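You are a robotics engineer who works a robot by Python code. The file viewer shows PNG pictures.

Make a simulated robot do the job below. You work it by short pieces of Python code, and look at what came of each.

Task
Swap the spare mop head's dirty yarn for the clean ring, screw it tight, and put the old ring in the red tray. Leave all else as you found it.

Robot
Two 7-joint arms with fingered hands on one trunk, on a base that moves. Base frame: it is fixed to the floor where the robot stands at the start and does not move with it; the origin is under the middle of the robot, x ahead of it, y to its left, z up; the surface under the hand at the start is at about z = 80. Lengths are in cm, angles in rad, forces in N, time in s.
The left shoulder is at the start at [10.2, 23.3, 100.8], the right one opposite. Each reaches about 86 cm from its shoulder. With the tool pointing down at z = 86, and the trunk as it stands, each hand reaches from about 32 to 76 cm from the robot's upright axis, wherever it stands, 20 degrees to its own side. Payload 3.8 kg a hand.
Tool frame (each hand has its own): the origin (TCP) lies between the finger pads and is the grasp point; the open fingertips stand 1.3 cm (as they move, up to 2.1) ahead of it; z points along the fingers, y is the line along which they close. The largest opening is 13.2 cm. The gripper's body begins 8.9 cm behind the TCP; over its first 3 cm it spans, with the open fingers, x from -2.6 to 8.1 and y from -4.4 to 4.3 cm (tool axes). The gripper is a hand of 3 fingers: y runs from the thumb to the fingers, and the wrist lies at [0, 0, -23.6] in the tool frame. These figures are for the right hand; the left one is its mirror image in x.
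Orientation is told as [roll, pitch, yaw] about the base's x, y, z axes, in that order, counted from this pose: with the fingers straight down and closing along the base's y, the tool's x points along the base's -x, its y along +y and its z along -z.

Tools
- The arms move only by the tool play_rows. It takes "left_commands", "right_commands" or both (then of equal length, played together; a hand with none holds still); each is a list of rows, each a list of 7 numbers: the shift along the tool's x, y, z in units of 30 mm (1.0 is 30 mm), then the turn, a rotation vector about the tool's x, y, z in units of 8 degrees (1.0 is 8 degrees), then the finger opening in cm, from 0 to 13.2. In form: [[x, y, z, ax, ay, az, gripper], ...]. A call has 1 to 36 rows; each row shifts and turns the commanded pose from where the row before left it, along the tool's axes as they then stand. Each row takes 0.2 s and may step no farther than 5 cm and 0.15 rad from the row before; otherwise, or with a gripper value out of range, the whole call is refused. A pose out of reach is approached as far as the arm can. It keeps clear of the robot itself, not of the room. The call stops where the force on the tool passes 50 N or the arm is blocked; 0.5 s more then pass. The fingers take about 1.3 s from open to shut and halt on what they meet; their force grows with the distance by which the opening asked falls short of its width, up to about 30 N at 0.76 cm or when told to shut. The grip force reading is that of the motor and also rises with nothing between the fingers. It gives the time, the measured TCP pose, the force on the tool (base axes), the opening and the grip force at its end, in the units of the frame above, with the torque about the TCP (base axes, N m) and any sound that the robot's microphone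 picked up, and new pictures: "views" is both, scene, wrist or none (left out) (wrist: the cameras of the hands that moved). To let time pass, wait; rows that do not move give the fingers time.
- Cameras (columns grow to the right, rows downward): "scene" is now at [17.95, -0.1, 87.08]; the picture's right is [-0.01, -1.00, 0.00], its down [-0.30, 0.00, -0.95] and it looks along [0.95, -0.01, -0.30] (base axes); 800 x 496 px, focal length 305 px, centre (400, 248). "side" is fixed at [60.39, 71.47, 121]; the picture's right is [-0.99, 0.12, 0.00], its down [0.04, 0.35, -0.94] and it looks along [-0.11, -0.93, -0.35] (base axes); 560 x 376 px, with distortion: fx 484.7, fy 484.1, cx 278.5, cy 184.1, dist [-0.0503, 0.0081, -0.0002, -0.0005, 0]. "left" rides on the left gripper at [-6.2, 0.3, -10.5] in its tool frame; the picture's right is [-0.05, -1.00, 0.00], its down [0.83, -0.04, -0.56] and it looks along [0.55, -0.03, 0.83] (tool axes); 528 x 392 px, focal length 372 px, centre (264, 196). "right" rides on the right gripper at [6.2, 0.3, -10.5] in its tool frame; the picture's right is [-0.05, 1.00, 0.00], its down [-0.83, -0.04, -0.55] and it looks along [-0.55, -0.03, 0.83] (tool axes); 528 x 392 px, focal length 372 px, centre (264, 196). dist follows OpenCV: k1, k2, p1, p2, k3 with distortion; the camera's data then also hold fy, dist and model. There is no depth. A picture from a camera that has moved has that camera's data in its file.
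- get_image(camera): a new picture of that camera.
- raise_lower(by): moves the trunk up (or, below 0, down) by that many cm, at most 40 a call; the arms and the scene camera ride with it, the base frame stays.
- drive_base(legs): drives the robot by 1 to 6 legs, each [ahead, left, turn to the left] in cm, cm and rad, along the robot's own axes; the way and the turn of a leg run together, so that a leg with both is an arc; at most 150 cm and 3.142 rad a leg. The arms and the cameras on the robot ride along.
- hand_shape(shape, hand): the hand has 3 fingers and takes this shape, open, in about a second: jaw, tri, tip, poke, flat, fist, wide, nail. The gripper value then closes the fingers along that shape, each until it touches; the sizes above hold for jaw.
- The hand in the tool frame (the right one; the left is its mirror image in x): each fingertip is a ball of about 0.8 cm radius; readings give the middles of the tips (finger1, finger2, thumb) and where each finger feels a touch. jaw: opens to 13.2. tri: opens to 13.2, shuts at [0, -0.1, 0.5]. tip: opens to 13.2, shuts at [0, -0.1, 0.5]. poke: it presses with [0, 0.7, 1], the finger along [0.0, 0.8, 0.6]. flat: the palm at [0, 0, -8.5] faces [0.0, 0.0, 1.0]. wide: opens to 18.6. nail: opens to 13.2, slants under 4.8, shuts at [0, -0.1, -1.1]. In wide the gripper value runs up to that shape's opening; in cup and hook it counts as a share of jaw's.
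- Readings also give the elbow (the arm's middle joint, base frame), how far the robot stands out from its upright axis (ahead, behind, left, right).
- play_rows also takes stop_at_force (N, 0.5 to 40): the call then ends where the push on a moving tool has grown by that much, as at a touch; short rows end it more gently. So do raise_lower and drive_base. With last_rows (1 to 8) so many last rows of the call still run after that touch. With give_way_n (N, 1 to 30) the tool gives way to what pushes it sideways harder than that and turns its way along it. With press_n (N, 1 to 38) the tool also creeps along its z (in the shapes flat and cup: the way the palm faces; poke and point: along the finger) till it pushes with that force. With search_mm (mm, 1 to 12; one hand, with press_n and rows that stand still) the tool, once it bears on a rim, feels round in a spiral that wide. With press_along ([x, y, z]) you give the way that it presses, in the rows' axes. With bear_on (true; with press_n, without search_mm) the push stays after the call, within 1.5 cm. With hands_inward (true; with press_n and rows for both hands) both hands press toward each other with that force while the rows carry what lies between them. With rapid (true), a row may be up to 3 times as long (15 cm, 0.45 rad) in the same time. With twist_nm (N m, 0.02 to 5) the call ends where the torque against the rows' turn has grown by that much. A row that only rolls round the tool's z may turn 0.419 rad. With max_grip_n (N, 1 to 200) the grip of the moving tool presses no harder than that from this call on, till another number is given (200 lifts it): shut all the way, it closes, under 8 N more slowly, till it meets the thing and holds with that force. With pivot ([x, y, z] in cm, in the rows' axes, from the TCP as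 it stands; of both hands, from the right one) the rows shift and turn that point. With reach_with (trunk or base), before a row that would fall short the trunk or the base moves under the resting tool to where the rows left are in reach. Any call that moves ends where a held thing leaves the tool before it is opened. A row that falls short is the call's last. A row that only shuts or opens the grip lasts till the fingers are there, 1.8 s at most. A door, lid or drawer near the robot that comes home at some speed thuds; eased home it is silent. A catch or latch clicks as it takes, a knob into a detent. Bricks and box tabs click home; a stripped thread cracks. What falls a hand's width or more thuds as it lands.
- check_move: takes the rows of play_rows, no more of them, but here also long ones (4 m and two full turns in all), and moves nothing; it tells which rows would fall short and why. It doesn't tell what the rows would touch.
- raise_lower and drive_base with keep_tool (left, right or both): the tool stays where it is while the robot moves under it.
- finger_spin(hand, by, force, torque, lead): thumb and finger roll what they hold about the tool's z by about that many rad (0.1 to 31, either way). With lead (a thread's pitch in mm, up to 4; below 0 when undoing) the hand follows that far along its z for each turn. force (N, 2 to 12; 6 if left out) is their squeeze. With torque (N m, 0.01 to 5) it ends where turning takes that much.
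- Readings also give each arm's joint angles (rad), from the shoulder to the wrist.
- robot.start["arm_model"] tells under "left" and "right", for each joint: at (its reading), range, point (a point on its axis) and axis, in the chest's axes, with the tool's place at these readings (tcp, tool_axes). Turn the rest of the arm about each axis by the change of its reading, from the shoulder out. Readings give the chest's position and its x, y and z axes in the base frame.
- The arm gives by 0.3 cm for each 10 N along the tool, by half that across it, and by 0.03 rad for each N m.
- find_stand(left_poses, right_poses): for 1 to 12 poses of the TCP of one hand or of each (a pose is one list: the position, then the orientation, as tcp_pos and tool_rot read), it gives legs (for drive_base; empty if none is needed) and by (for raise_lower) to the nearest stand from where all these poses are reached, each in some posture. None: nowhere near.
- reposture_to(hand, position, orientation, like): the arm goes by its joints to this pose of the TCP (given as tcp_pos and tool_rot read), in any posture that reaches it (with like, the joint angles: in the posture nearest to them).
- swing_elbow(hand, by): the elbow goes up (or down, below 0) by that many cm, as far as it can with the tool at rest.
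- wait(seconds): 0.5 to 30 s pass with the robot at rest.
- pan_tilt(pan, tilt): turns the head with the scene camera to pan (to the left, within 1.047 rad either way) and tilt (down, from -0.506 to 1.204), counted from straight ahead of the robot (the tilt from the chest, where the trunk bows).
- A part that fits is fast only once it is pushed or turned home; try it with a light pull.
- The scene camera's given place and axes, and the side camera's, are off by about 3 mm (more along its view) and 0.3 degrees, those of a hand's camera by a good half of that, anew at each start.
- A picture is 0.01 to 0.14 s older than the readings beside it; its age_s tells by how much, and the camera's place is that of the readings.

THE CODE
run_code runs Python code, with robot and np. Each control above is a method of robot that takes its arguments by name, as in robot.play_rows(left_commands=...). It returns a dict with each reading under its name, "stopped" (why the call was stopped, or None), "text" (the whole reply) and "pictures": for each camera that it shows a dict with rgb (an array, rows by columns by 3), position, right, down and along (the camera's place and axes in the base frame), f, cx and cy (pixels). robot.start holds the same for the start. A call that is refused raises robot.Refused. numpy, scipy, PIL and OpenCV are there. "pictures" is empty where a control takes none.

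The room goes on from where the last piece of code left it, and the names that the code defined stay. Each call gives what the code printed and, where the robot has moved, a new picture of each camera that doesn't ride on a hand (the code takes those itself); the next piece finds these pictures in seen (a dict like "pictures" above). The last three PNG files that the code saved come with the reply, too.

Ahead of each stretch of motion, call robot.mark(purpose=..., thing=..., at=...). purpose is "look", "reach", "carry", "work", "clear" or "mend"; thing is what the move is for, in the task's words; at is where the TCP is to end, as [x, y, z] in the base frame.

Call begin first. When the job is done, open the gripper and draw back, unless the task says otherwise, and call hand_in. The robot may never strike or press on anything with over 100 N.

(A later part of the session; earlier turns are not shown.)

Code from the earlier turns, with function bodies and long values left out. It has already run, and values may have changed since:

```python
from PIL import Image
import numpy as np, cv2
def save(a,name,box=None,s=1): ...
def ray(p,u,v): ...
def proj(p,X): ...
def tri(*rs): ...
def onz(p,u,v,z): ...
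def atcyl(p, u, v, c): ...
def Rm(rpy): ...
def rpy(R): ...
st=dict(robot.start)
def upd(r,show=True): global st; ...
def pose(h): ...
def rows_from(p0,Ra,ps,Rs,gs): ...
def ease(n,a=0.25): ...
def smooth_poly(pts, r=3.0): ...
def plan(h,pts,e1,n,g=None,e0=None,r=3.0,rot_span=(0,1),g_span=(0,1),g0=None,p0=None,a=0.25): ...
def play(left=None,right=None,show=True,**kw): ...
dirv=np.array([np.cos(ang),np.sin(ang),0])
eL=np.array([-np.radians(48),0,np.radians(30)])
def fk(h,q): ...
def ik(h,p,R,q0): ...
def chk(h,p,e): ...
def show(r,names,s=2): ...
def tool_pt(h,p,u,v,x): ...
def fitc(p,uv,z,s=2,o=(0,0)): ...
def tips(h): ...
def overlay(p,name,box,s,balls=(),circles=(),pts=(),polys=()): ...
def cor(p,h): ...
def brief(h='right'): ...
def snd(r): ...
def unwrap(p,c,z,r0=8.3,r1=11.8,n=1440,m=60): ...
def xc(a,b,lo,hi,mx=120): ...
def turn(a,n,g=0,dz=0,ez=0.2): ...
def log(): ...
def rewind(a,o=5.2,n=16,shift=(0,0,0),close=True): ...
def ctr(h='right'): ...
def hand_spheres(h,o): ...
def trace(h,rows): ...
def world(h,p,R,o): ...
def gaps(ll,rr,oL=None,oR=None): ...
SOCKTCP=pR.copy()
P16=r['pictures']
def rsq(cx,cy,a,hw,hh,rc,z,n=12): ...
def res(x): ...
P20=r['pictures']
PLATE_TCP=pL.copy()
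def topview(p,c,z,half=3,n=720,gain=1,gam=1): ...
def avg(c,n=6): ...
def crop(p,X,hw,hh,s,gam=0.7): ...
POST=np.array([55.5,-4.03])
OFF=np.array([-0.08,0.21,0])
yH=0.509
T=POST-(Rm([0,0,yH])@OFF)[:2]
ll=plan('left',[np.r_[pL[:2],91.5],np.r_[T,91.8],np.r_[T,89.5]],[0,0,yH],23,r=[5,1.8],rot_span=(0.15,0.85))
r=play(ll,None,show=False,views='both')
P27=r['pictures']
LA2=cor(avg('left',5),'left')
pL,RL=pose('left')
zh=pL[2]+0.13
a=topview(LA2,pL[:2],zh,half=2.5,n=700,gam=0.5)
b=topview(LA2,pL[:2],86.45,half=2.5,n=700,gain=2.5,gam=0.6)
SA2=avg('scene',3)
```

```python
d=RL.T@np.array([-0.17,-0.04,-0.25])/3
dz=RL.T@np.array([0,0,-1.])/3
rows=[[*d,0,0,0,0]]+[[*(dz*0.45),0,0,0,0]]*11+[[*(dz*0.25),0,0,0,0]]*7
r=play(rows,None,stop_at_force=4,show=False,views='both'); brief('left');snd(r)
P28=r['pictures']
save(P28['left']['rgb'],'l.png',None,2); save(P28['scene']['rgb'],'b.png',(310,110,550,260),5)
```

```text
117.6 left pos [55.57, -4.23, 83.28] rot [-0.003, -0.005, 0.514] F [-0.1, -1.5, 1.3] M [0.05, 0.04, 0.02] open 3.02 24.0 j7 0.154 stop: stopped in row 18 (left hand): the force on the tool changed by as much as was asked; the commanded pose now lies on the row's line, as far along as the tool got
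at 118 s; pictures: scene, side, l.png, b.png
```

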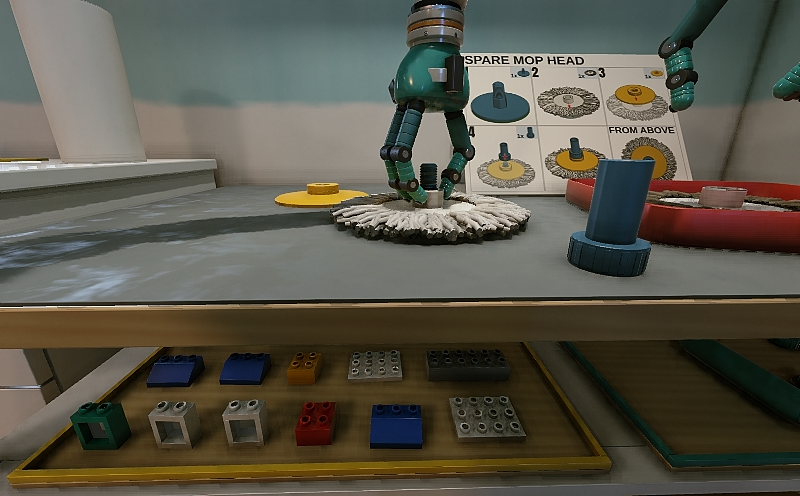

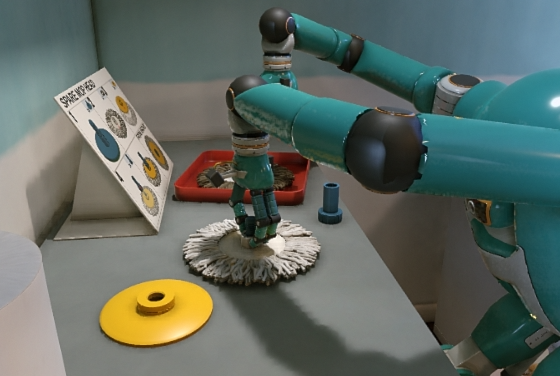

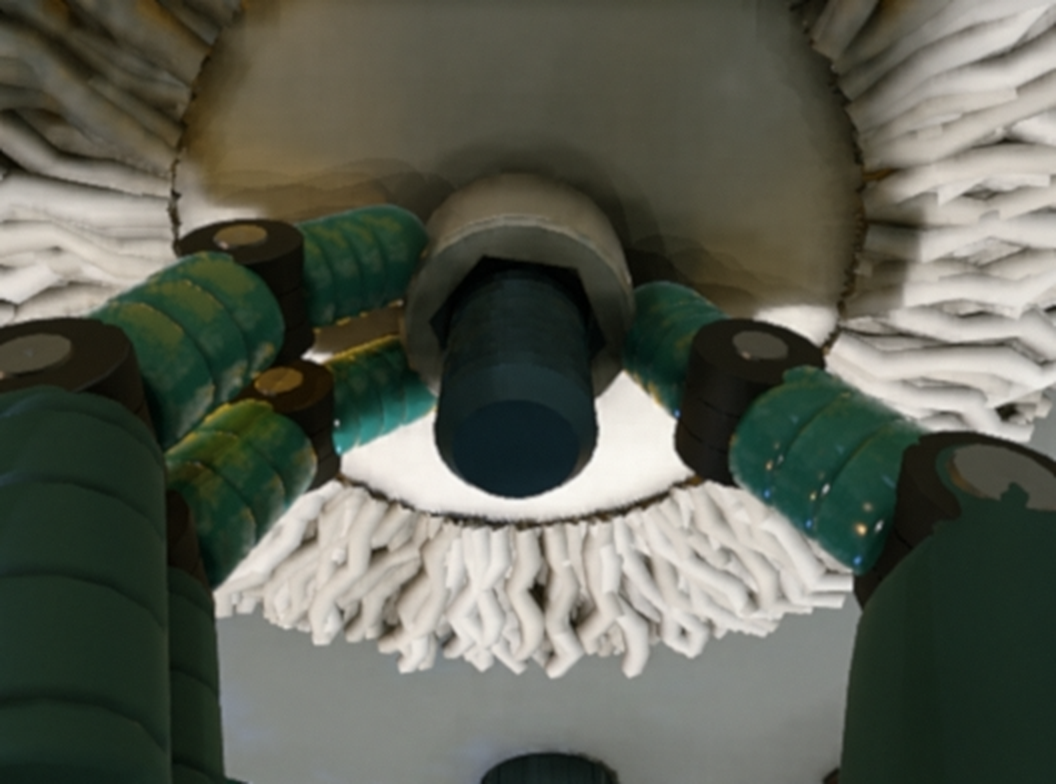

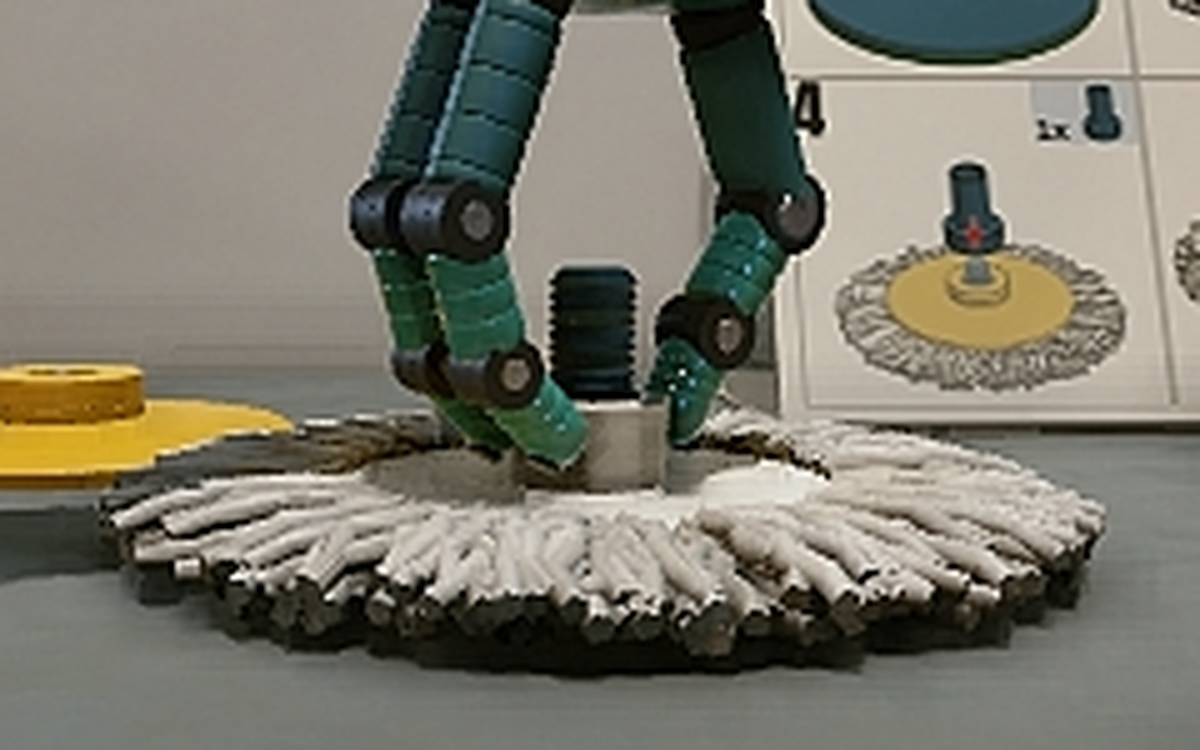

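```python
pL,RL=pose('left'); RING_SEAT=pL.copy(); POSTL=(pL+RL@np.array([-0.08,0.19,0]))[:2]; print(POSTL)
pR,_=pose('right')
SK=(SOCKTCP+Rm([0,0,2.316])@np.array([0.15,0.03,0]))[:2]
PT=PLATE_TCP[:2]+(Rm([0,0,0.52])@np.array([0.05,0.05,0]))[:2]
ll=[[0,0,0,0,0,0,4.8]]+plan('left',[np.r_[pL[:2],90],np.r_[PT,88],np.r_[PT,83.8]],[0,0,0.52],20,g=6.2,g0=4.8,r=[2,3],g_span=(0.2,0.6))
rr=[[0,0,0,0,0,0,6.0]]+plan('right',[np.r_[SK,92.3],np.r_[SK,82.7]],[0,0,2.3],20,g=6.0,r=2.6,rot_span=(0,0.6))
for a,b in zip(trace('left',ll),trace('right',rr)): print(np.round(a[0],1),np.round(b[0],1))
print(gaps(ll,rr)[0].min(),robot.check_move(left_commands=ll,right_commands=rr)['text'])
robot.mark(purpose='reach',thing="mop head's yellow plate",at=[float(PT[0]),float(PT[1]),82.7])
r=play(ll,rr,show=False,views='both'); brief('left');brief('right');snd(r)
P29=r['pictures']
save(P29['left']['rgb'],'l.png',None,2);save(P29['right']['rgb'],'r.png',None,2); save(P29['scene']['rgb'],'b.png',(260,110,550,260),4)
```

```text
[55.546 -4.025]
[55.6 -4.2 83.3] [ 47.9 -30.3  93.3]
[55.6 -4.2 83.6] [ 47.7 -30.   93.3]
[55.6 -4.2 84.4] [ 47.4 -29.5  93.3]
[55.6 -4.2 85.5] [ 46.9 -28.7  93.2]
[55.6 -4.2 87. ] [ 46.3 -27.6  93.1]
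[55.7 -4.1 88.9] [ 45.5 -26.3  93. ]
[56.7 -3.  89.8] [ 44.7 -24.8  92.9]
[58.  -1.5 89.7] [ 43.8 -23.4  92.8]
[59.4  0.  89.5] [ 43.  -22.   92.8]
[60.7  1.5 89.3] [ 42.1 -20.5  92.7]
[62.   3.  89.1] [ 41.3 -19.1  92.6]
[63.4  4.5 88.9] [ 40.4 -17.7  92.5]
[64.7  6.  88.8] [ 39.6 -16.3  92. ]
[66.   7.4 88.6] [ 39.2 -15.5  90.7]
[67.4  8.9 88.4] [ 39.1 -15.4  89. ]
[68.7 10.4 88.2] [ 39.1 -15.4  87.3]
[69.8 11.6 87.4] [ 39.1 -15.4  85.8]
[70.2 12.1 86. ] [ 39.1 -15.4  84.6]
[70.3 12.2 84.9] [ 39.1 -15.4  83.6]
[70.3 12.2 84.1] [ 39.1 -15.4  83. ]
[70.3 12.2 83.8] [ 39.1 -15.4  82.7]
14.8 every row is in reach
left fingertips at the last pose, as now bent (base frame): [[70.1, 14.8, 83.4], [68.2, 13.4, 83.4], [71.4, 10.1, 83.5]]
right fingertips at the last pose, as now bent (base frame): [[37.1, -18.9, 82.1], [35.5, -17.2, 82.1], [42.0, -12.9, 82.3]]
123.1 left pos [70.32, 12.09, 84.06] rot [-0.003, -0.003, 0.514] F [0.3, 0.4, 0.0] M [-0.01, -0.01, 0.01] open 6.1 0.1 j7 -0.609 stop: None
123.1 right pos [39.2, -15.45, 82.66] rot [-0.005, -0.003, 2.302] F [-0.1, 0.5, 0.5] M [-0.04, 0.01, 0.0] open 5.96 0.0 j7 -2.377 stop: None
at 123 s; pictures: scene, side, l.png, r.png, b.png
```

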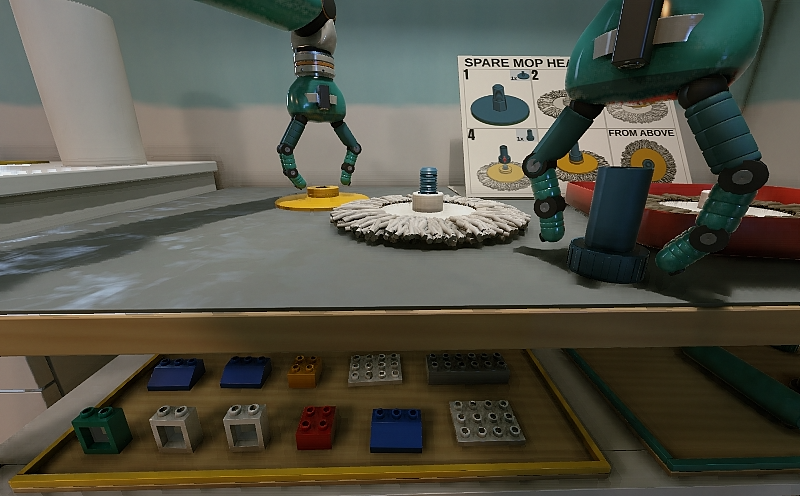

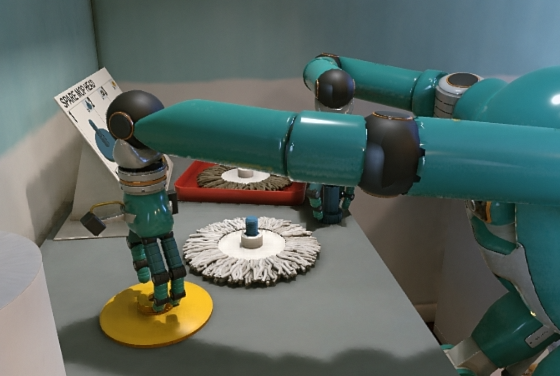

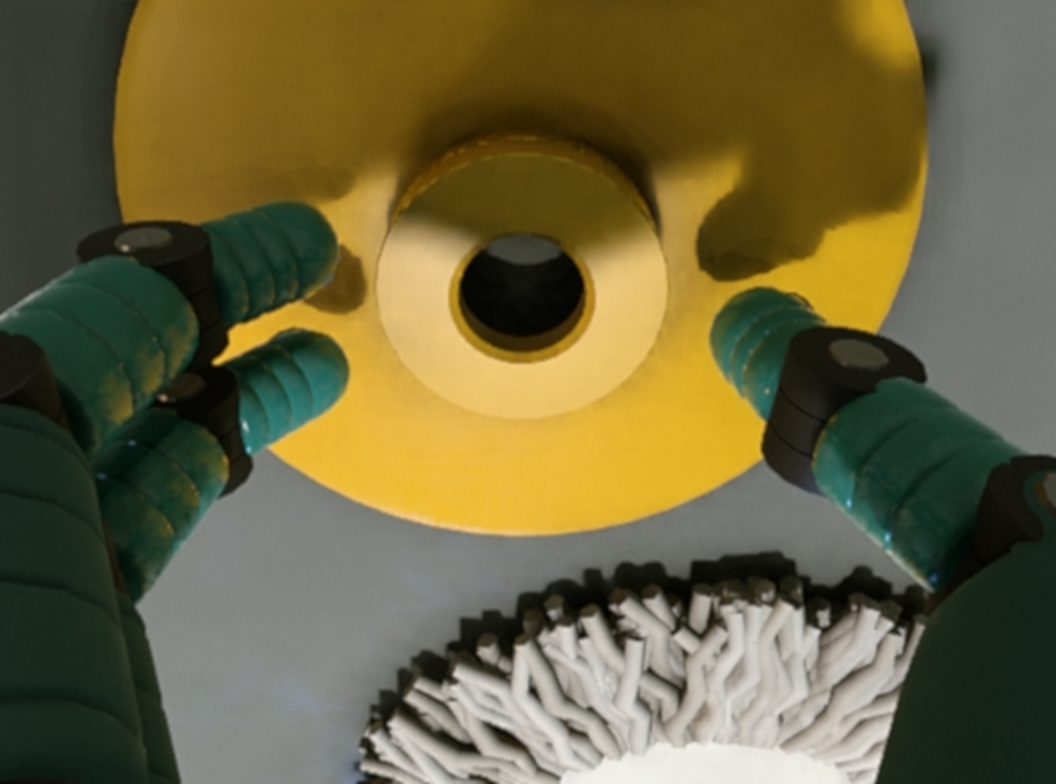

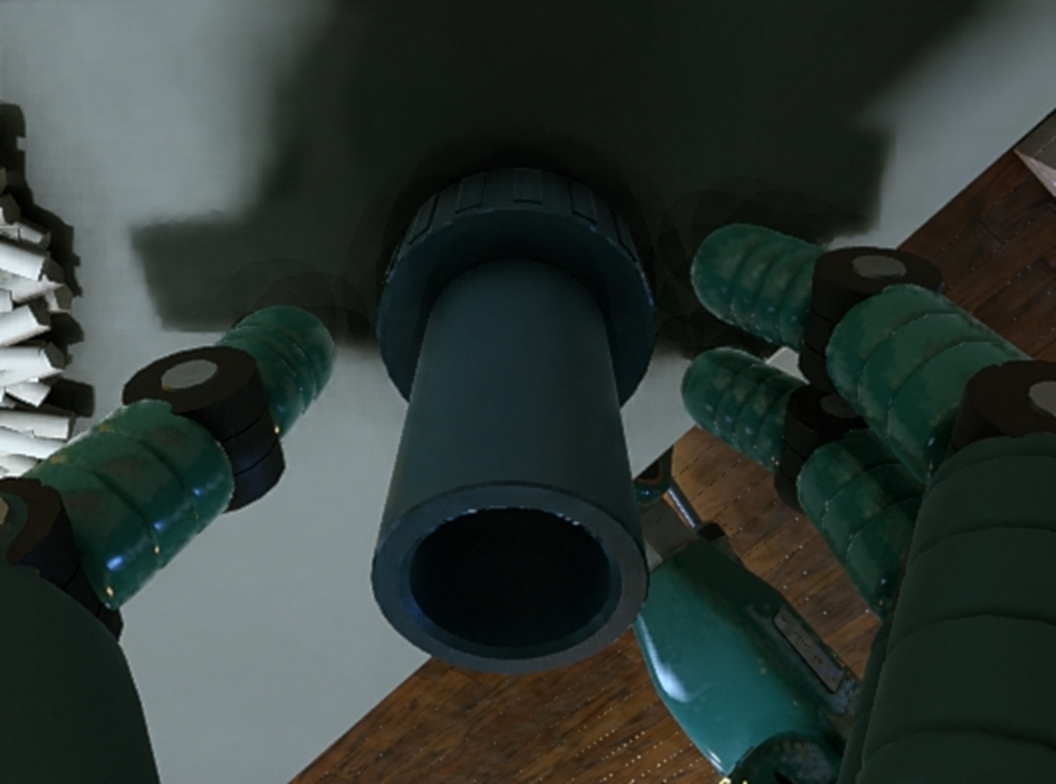

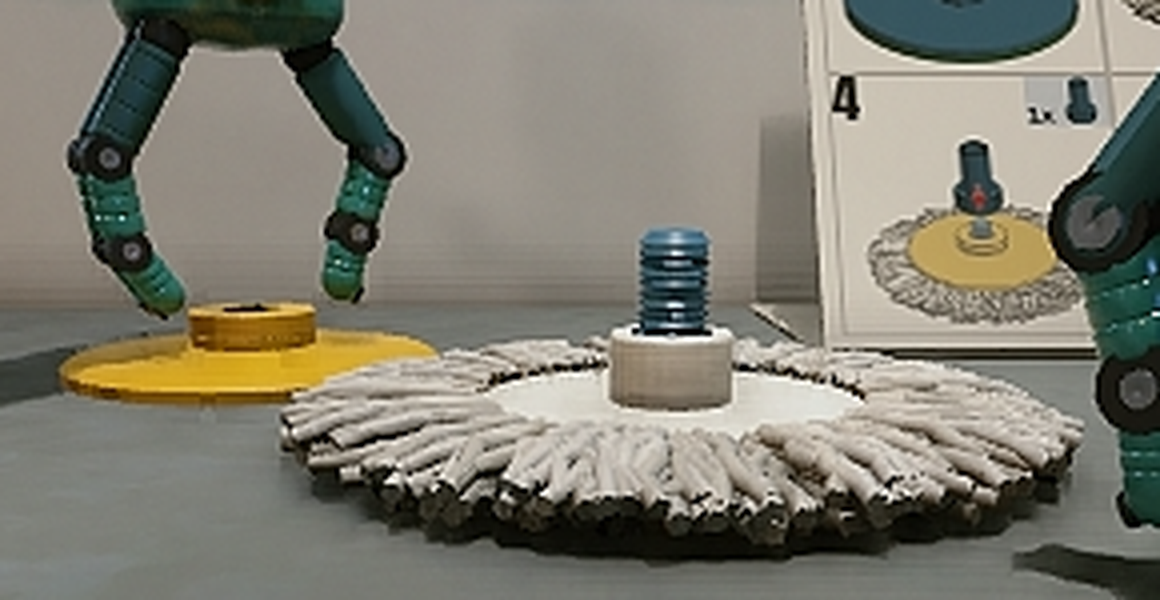

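```python
pL,RL=pose('left'); pR,RR=pose('right')
cl=fitc(cor(P29['left'],'left'),[(376,288),(667,288),(522,153),(520,418)],82.6); print(cl, RL.T@np.r_[cl[0]-pL[:2],0])
c0=fitc(cor(P20['left'],'left'),[(356,322),(677,322),(517,184),(517,465)],82.6); print(c0, Rm([0,0,.52]).T@np.r_[c0[0]-PLATE_TCP[:2],0])
cr=fitc(cor(P29['right'],'right'),[(377,320),(655,322),(516,208),(408,398),(622,402)],81.95); print(cr, RR.T@np.r_[cr[0]-pR[:2],0])
c1=fitc(cor(P16['right'],'right'),[(367,345),(669,345),(518,222),(402,428),(637,428)],81.95); print(c1, Rm([0,0,2.316]).T@np.r_[c1[0]-SOCKTCP[:2],0])
```

```text
(array([70.277, 12.295]), np.float64(2.595), np.float64(0.006)) [-0.064  0.2   -0.   ]
(array([70.102, 12.143]), np.float64(2.641), np.float64(0.004)) [0.259 0.106 0.   ]
(array([ 38.947, -15.343]), np.float64(2.373), np.float64(0.033)) [-0.249  0.117  0.   ]
(array([ 38.91 , -15.341]), np.float64(2.353), np.float64(0.029)) [-0.058  0.123  0.   ]
at 123 s; pictures: none, as the robot has not moved
```

```python
ll=[[0,0.02/3,0.42/3,0,0,0,6.0]]*3
rr=[[0,0.01/3,0.34/3,0,0,0,5.6]]*3
r=play(ll,rr,stop_at_force=4,show=False); brief('left');brief('right')
r=play([[0]*7]*2,[[0]*7]*2,max_grip_n=20,show=False,views='both'); brief('left');brief('right')
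print(st['left_fingertips'],st.get('left_touch'),ctr('left')); print(st['right_fingertips'],st.get('right_touch'),ctr('right'))
P30=r['pictures']; PL_GRIP2=pose('left')[0].copy(); SK_GRIP=pose('right')[0].copy()
save(P30['left']['rgb'],'l.png',None,2);save(P30['right']['rgb'],'r.png',None,2)
```

```text
124.2 left pos [70.3, 12.06, 82.7] rot [-0.002, 0.0, 0.514] F [0.0, -0.2, -0.7] M [0.02, -0.01, 0.03] open 6.02 0.0 j7 -0.592 stop: None
124.2 right pos [39.16, -15.61, 81.59] rot [-0.005, -0.003, 2.301] F [-0.9, 0.3, -0.4] M [0.04, 0.02, -0.01] open 5.53 0.0 j7 -2.379 stop: None
125.8 left pos [70.31, 12.03, 82.68] rot [-0.002, 0.0, 0.514] F [1.1, 0.3, -0.8] M [0.0, -0.01, 0.04] open 4.41 19.9 j7 -0.593 stop: None
125.8 right pos [39.15, -15.61, 81.58] rot [-0.005, -0.003, 2.301] F [-0.2, -0.1, -0.3] M [-0.02, -0.01, 0.01] open 4.0 20.0 j7 -2.379 stop: None
[[-1.14, 2.87, 0.51], [1.25, 3.01, 0.56], [0.0, -3.12, 0.4]] [[-0.93, 2.42, 0.38], [1.04, 2.48, 0.56], [0.05, -2.52, 0.42]] (array([0.226, 0.026]), np.float64(3.154511959800101))
[[1.18, 2.79, 0.55], [-1.18, 2.84, 0.53], [-0.05, -2.8, 0.43]] [[0.84, 2.35, 0.52], [-0.94, 2.38, 0.53], [0.03, -2.26, 0.42]] (array([-0.057,  0.132]), np.float64(2.931836551018788))
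at 126 s; pictures: scene, side, l.png, r.png
```

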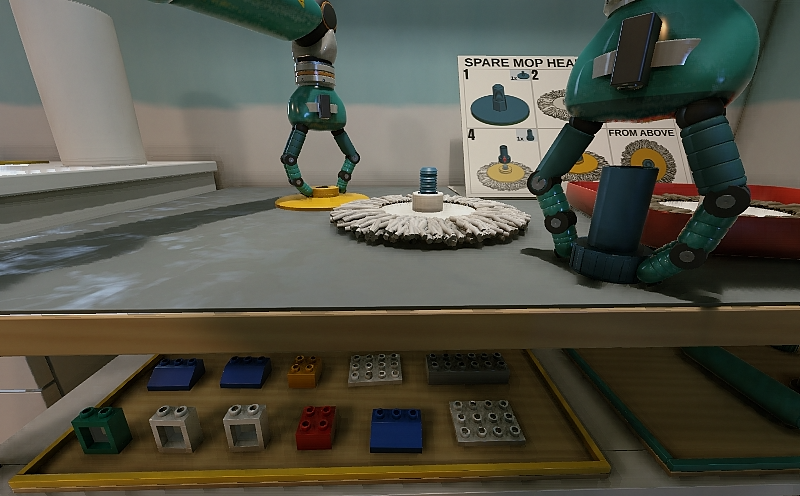

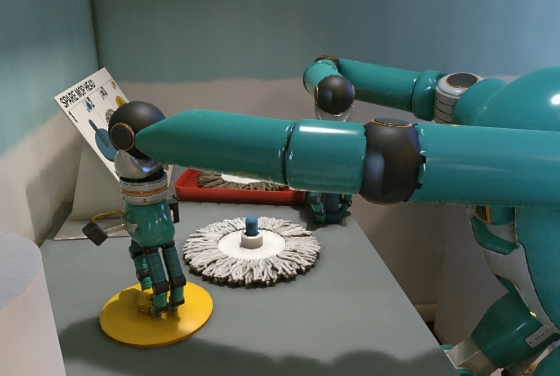

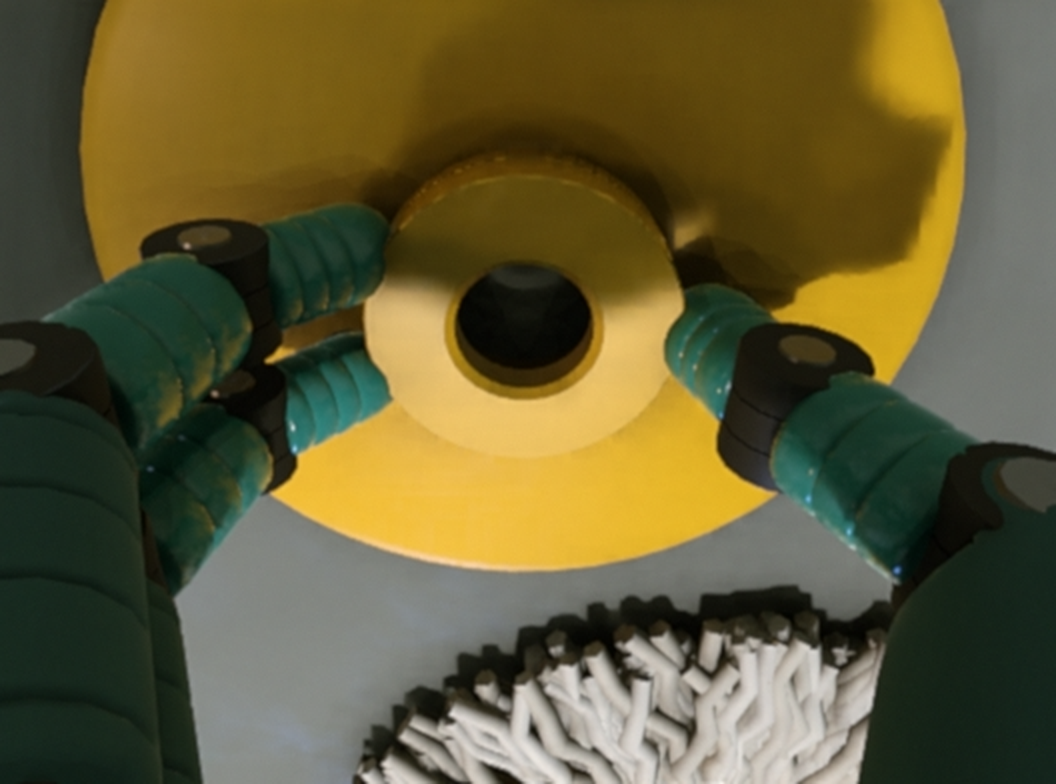

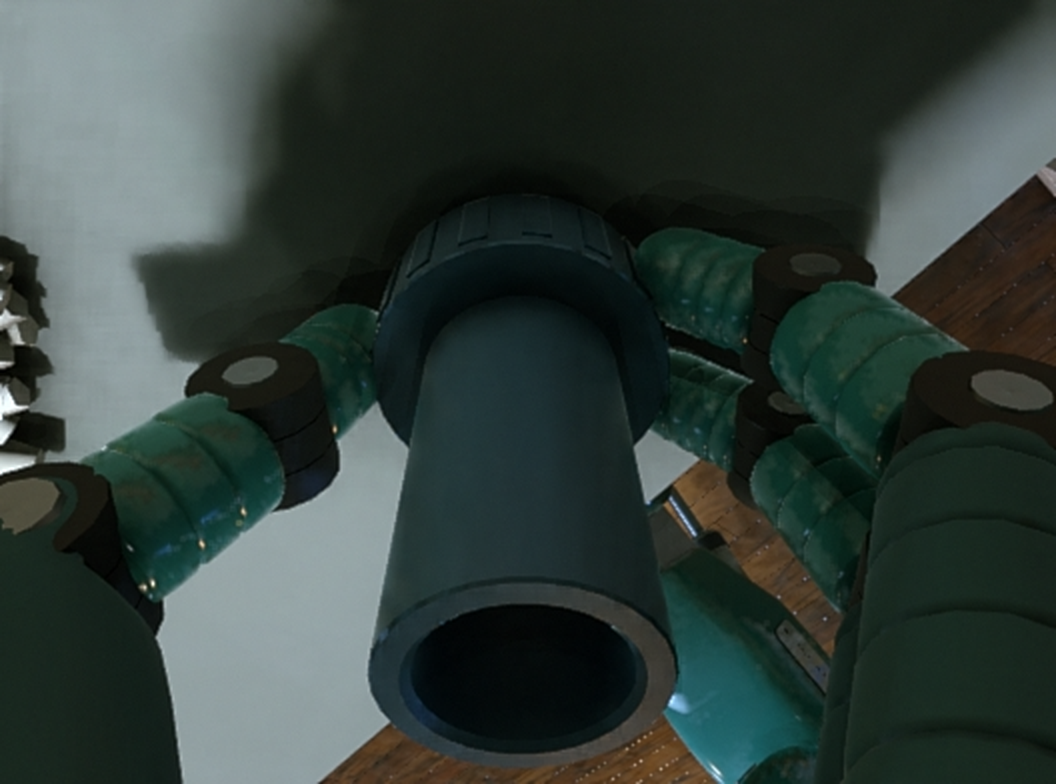

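```python
T=np.array([55.59,-3.99]); pL,_=pose('left')
ll=plan('left',[np.r_[pL[:2],90.8],np.r_[T,91.2],np.r_[T,88.7]],[0,0,0.52],19,r=[4,1.6])
for a in trace('left',ll): print(np.round(a[0],1),end=' ')
print(robot.check_move(left_commands=ll)['text'])
robot.mark(purpose='carry',thing="mop head's yellow plate",at=[55.59,-3.99,84.8])
r=play(ll,None,show=False,views='both'); brief('left');snd(r); print(st['left_fingertips'])
P31=r['pictures']
LA3=cor(avg('left',4),'left'); pL,RL=pose('left')
a=topview(LA3,pL[:2],pL[2]-0.08,half=2.8,n=700,gam=0.8); b=topview(LA3,pL[:2],86.45,half=2.8,n=700,gain=2.5,gam=0.6)
Image.fromarray(np.hstack([a,b])).save('a.png'); save(P31['scene']['rgb'],'b.png',(350,120,510,250),6)
```

```text
[70.3 12.  83. ] [70.3 12.  83.8] [70.3 12.  85.1] [70.3 12.  86.7] [70.1 11.8 88.6] [69.3 11.  90.2] [68.   9.5 90.8] [66.6  8.  90.9] [65.3  6.5 90.9] [63.9  5.  91. ] [62.5  3.5 91. ] [61.1  2.  91.1] [59.7  0.5 91.1] [58.3 -1.  91.1] [57.  -2.4 91.2] [56.  -3.6 90.9] [55.6 -4.  89.9] [55.6 -4.  89. ] [55.6 -4.  88.7] every row is in reach
left fingertips at the last pose, as now bent (base frame): [[55.2, -0.8, 88.2], [53.0, -1.9, 88.2], [57.1, -6.6, 88.3]]
129.9 left pos [55.58, -4.02, 88.73] rot [0.002, 0.004, 0.523] F [-0.6, 0.2, -0.9] M [0.01, 0.01, -0.01] open 4.4 20.3 j7 0.134 stop: None
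[[-1.14, 2.87, 0.51], [1.25, 3.01, 0.56], [0.0, -3.12, 0.4]]
at 130 s; pictures: scene, side, a.png, b.png
```

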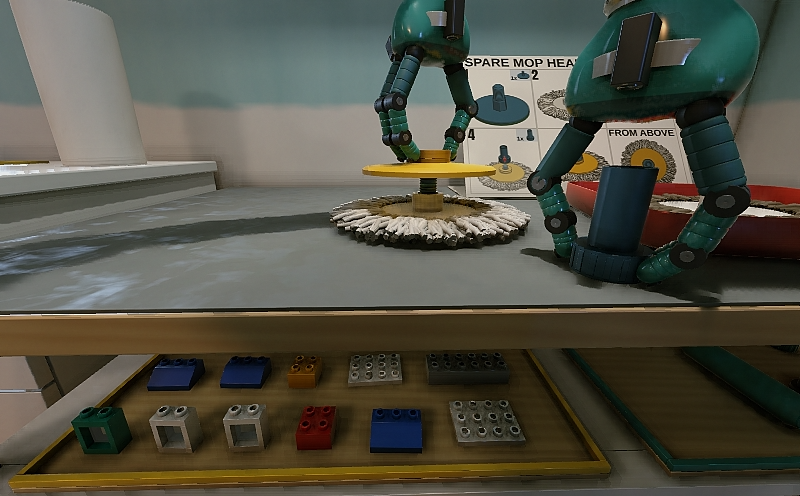

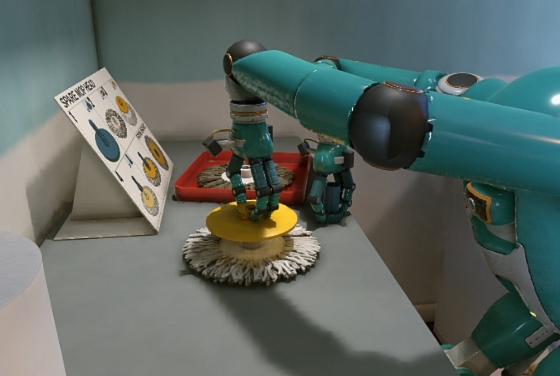

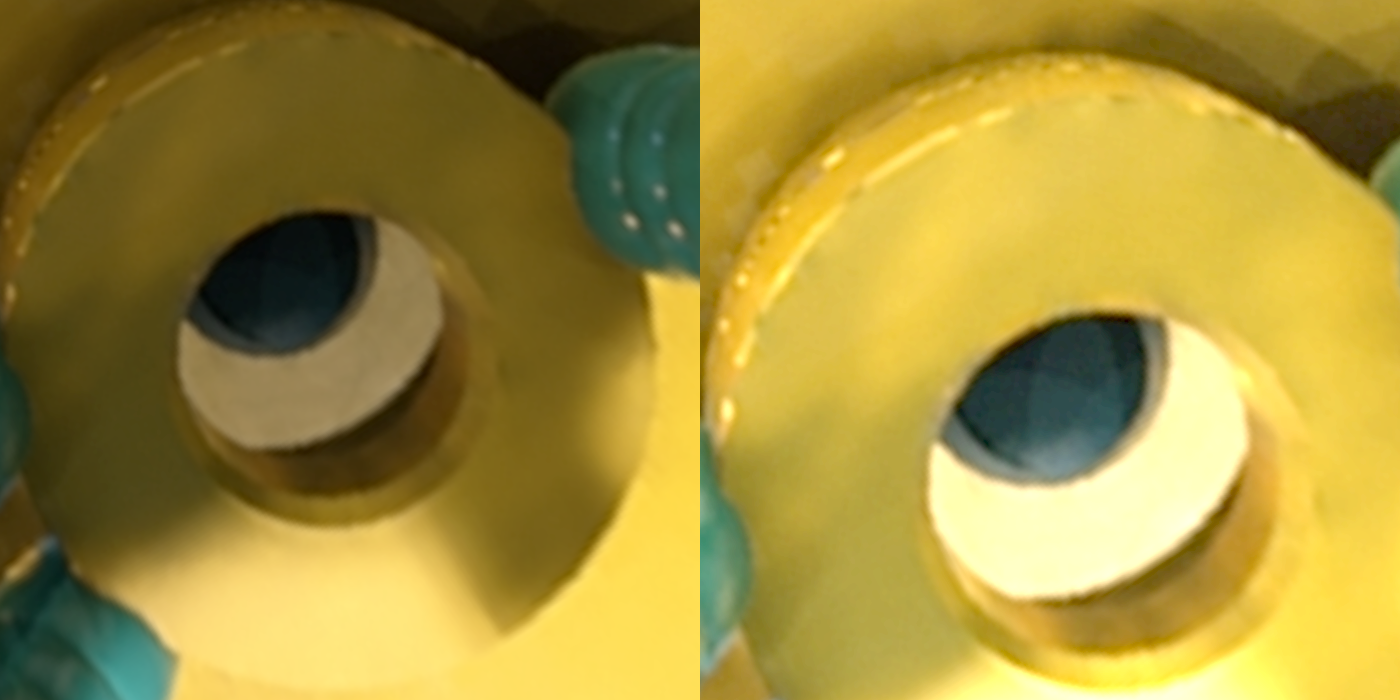

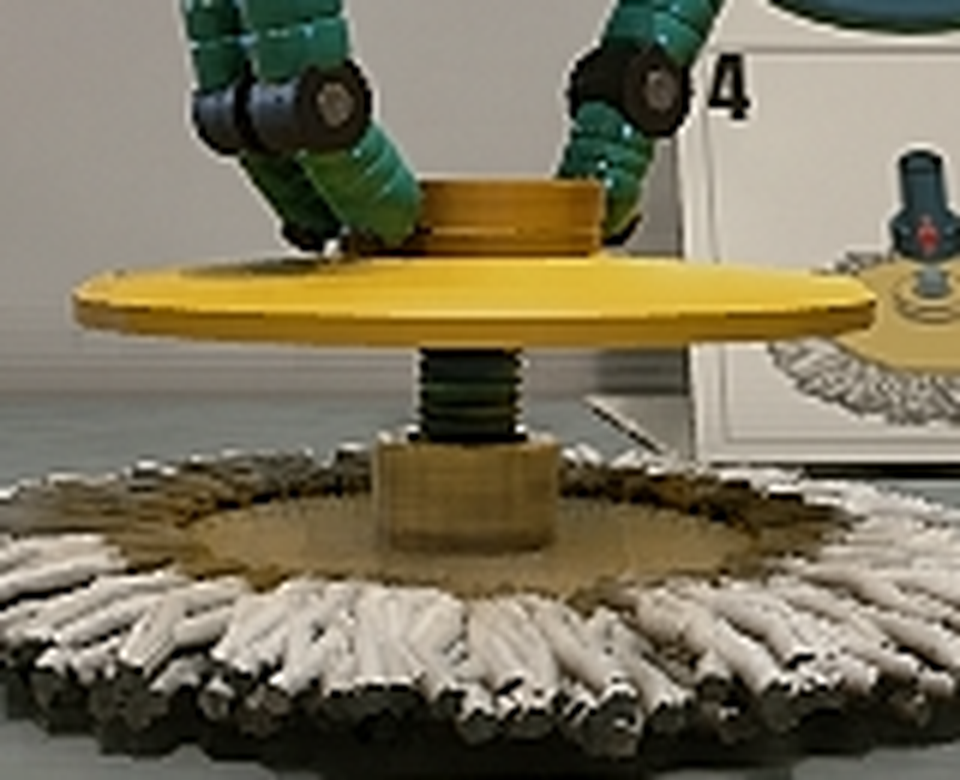

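```python
d=RL.T@np.array([-0.09,-0.03,-0.3])/3
dz=RL.T@np.array([0,0,-1.])/3
rows=[[*d,0,0,0,0]]+[[*(dz*0.45),0,0,0,0]]*6+[[*(dz*0.25),0,0,0,0]]*6
r=play(rows,None,stop_at_force=3.5,show=False,views='both'); brief('left');snd(r)
P32=r['pictures']
save(P32['left']['rgb'],'l.png',None,2); save(P32['scene']['rgb'],'b.png',(310,110,550,260),5)
S2=P32['scene']
```

```text
132.9 left pos [55.58, -3.97, 85.06] rot [0.002, 0.004, 0.523] F [0.7, -0.1, 0.6] M [0.03, -0.05, 0.01] open 4.4 19.9 j7 0.148 stop: stopped in row 13 (left hand): the force on the tool changed by as much as was asked; the commanded pose now lies on the row's line, as far along as the tool got
at 133 s; pictures: scene, side, l.png, b.png
```

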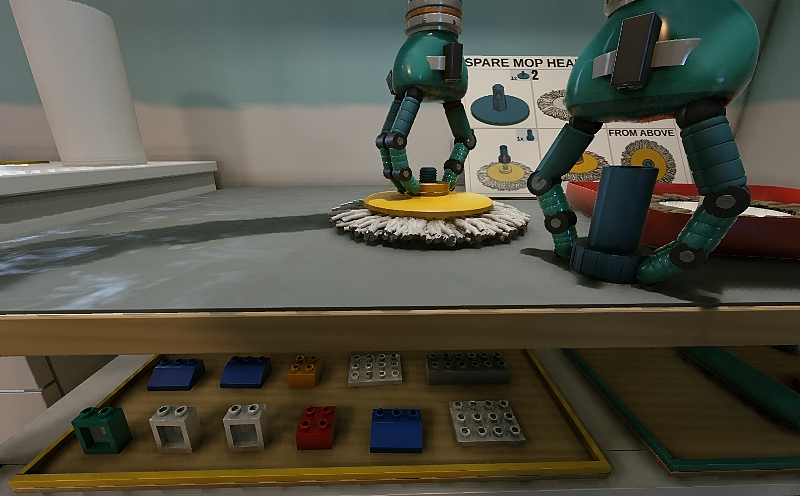

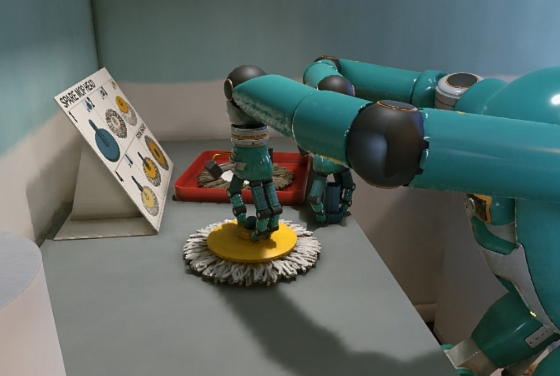

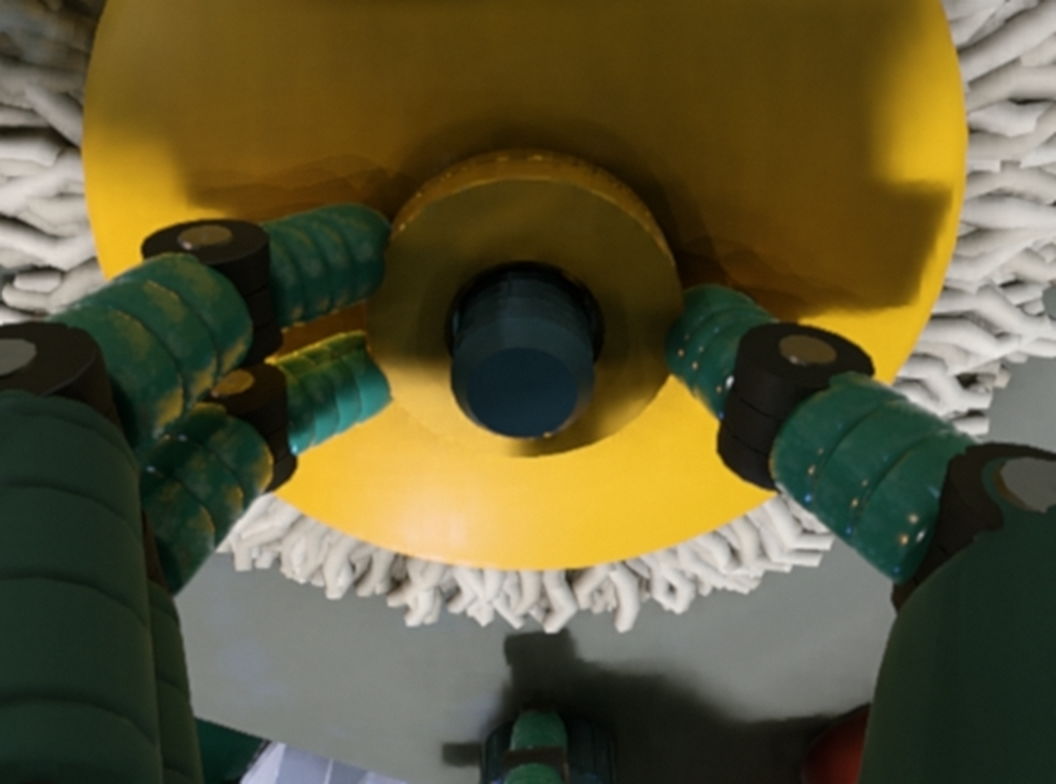

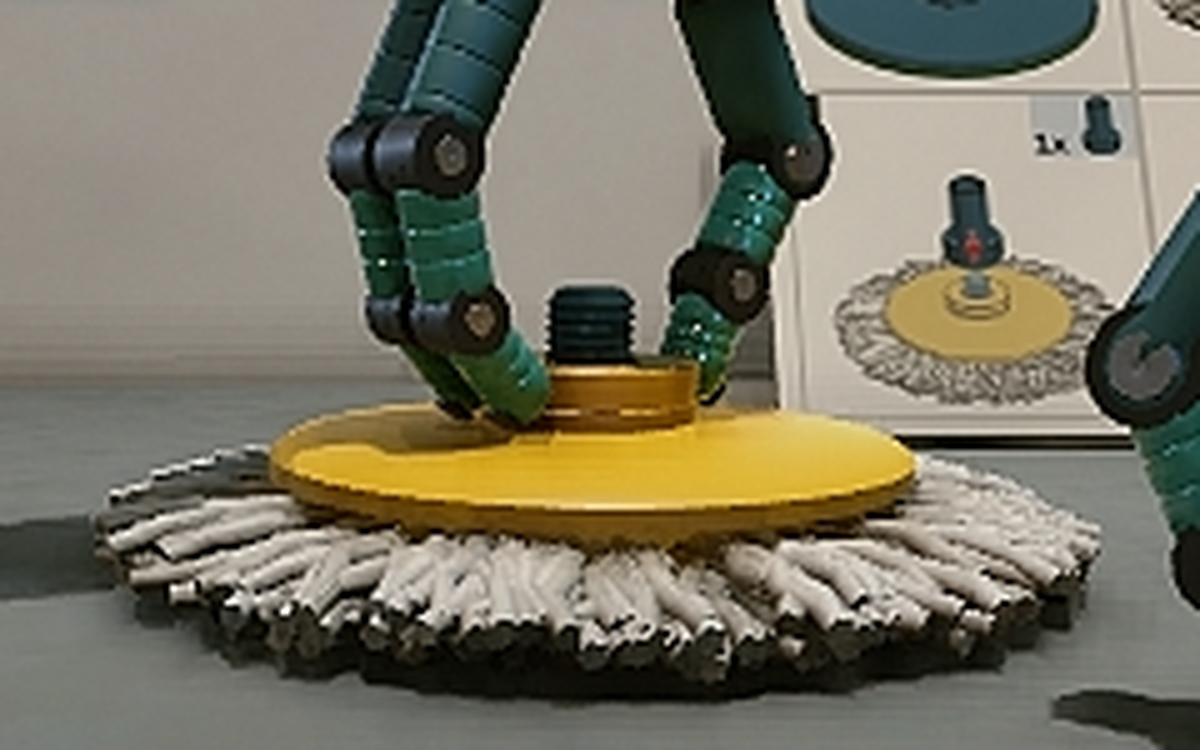

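```python
C=np.array([55.5,-3.95]); pL,_=pose('left'); pR,_=pose('right')
TS=np.array([55.64,-3.81])
ll=[[0,0,0,0,0,0,6.0]]+plan('left',[np.r_[pL[:2],91],np.r_[C+9.5*dirv[:2],91],np.r_[C+8.15*dirv[:2],84.6]],eL,24,g=0,g0=6.0,r=[2.5,3],rot_span=(0.28,0.85),g_span=(0.42,0.7))
rr=[[0,0,0,0,0,0,0]]*5+plan('right',[np.r_[pR[:2],90.3],np.r_[TS,90.5],np.r_[TS,88.7]],[0,0,2.3],20,r=[4,1.4])
g,low=gaps(ll,rr,oR=4.0)
for a,b,x,y in zip(trace('left',ll),trace('right',rr),g,low):
    A,ra=world('left',*a); q=np.c_[np.full(8,C[0]),np.full(8,C[1]),np.linspace(84.5,86.2,8)]
    print(np.round(a[0],1),round(a[2],1),np.round(b[0],1),x,y,round((np.linalg.norm(A[:,None]-q[None],axis=2)-ra[:,None]).min()-1,1))
print(robot.check_move(left_commands=ll,right_commands=rr)['text'])
```

```text
[55.6 -4.  85.1] 6.0 [ 39.2 -15.6  81.6] 11.3 83.7 2.1
[55.6 -4.  85.2] 6.0 [ 39.2 -15.6  81.6] 11.3 83.8 2.1
[55.6 -4.  85.6] 6.0 [ 39.2 -15.6  81.6] 11.3 84.2 2.1
[55.6 -4.  86.1] 6.0 [ 39.2 -15.6  81.6] 11.3 84.7 2.1
[55.6 -4.  86.8] 6.0 [ 39.2 -15.6  81.6] 11.3 85.4 2.1
[55.6 -4.  87.6] 6.0 [ 39.2 -15.6  81.9] 11.3 86.2 2.2
[55.6 -4.  88.6] 6.0 [ 39.2 -15.6  82.6] 11.3 87.2 2.5
[55.5 -3.8 89.6] 6.0 [ 39.2 -15.6  83.6] 11.3 88.3 2.9
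[55.2 -3.3 90.5] 6.0 [ 39.2 -15.6  85. ] 11.4 89.0 3.2
[54.7 -2.5 90.9] 6.0 [ 39.2 -15.6  86.7] 11.7 89.2 3.2
[54.2 -1.6 91. ] 6.0 [ 39.5 -15.4  88.5] 11.7 89.0 3.2
[53.7 -0.7 91. ] 5.2 [ 40.5 -14.6  89.8] 11.2 88.9 3.3
[53.1  0.2 91. ] 4.3 [ 42.  -13.6  90.3] 9.5 88.8 3.7
[52.6  1.1 91. ] 3.4 [ 43.5 -12.5  90.4] 8.1 88.7 4.4
[52.1  2.  91. ] 2.5 [ 45.  -11.4  90.4] 7.0 88.8 5.3
[51.5  2.9 90.8] 1.6 [ 46.5 -10.4  90.4] 6.4 88.6 6.1
[51.1  3.6 90.1] 0.7 [48.  -9.3 90.4] 6.3 88.1 6.7
[51.   3.8 89.1] 0.0 [49.5 -8.2 90.4] 6.4 87.7 7.1
[51.1  3.7 88. ] 0.0 [51.  -7.1 90.4] 6.3 86.7 6.7
[51.2  3.6 87.1] 0.0 [52.5 -6.1 90.5] 6.4 85.7 6.4
[51.2  3.4 86.3] 0.0 [53.9 -5.1 90.5] 6.3 84.9 6.1
[51.3  3.3 85.6] 0.0 [55.  -4.3 90.4] 6.4 84.3 6.0
[51.4  3.2 85.1] 0.0 [55.6 -3.9 89.7] 6.4 83.7 5.9
[51.4  3.1 84.7] 0.0 [55.6 -3.8 89. ] 6.2 83.4 5.8
[51.4  3.1 84.6] 0.0 [55.6 -3.8 88.7] 6.2 83.3 5.8
every row is in reach
left fingertips at the last pose, as now bent (base frame): [[51.6, 5.1, 82.0], [49.5, 4.0, 81.9], [52.5, 1.1, 86.5]]
right fingertips at the last pose, as now bent (base frame): [[54.4, -6.5, 88.2], [52.8, -4.7, 88.2], [57.7, -1.9, 88.3]]
at 133 s; pictures: scene, side
```

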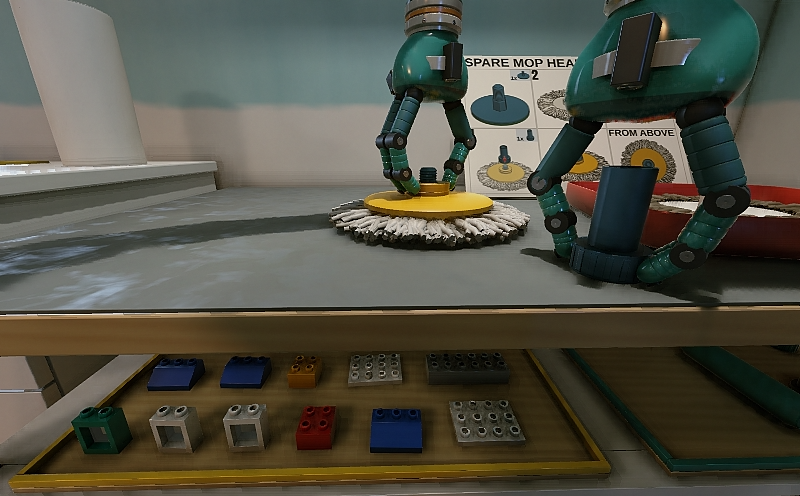

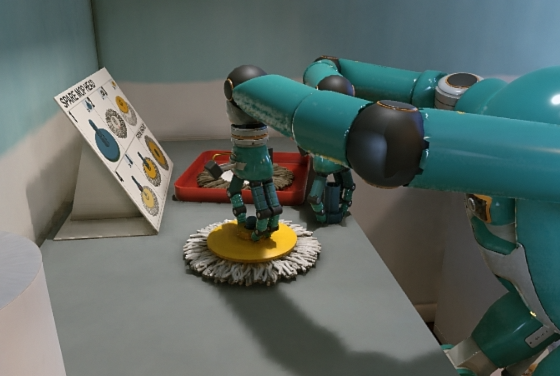

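```python
robot.mark(purpose='carry',thing="mop head's screw socket",at=[55.64,-3.81,87.3])
r=play(ll,rr,show=False,views='both'); brief('left');brief('right');snd(r); print(ctr())
P33=r['pictures']
SA3=avg('scene',3); DA3=avg('side',4)
save(P33['right']['rgb'],'r.png',None,2); save(SA3['rgb'],'a.png',(370,90,490,210),8); save(DA3['rgb'],'b.png',(205,165,305,265),9)
```

```text
139.2 left pos [51.38, 3.15, 84.32] rot [-0.834, -0.003, 0.528] F [-0.8, -0.3, 0.6] M [0.0, -0.01, 0.01] open 0.01 19.9 j7 0.414 stop: None
139.2 right pos [55.61, -3.98, 88.74] rot [0.006, 0.002, 2.299] F [-0.3, -0.2, -0.4] M [-0.01, -0.03, 0.0] open 4.0 20.3 j7 -2.704 stop: None
(array([-0.057,  0.132]), np.float64(2.931836551018788))
at 139 s; pictures: scene, side, r.png, a.png, b.png
```

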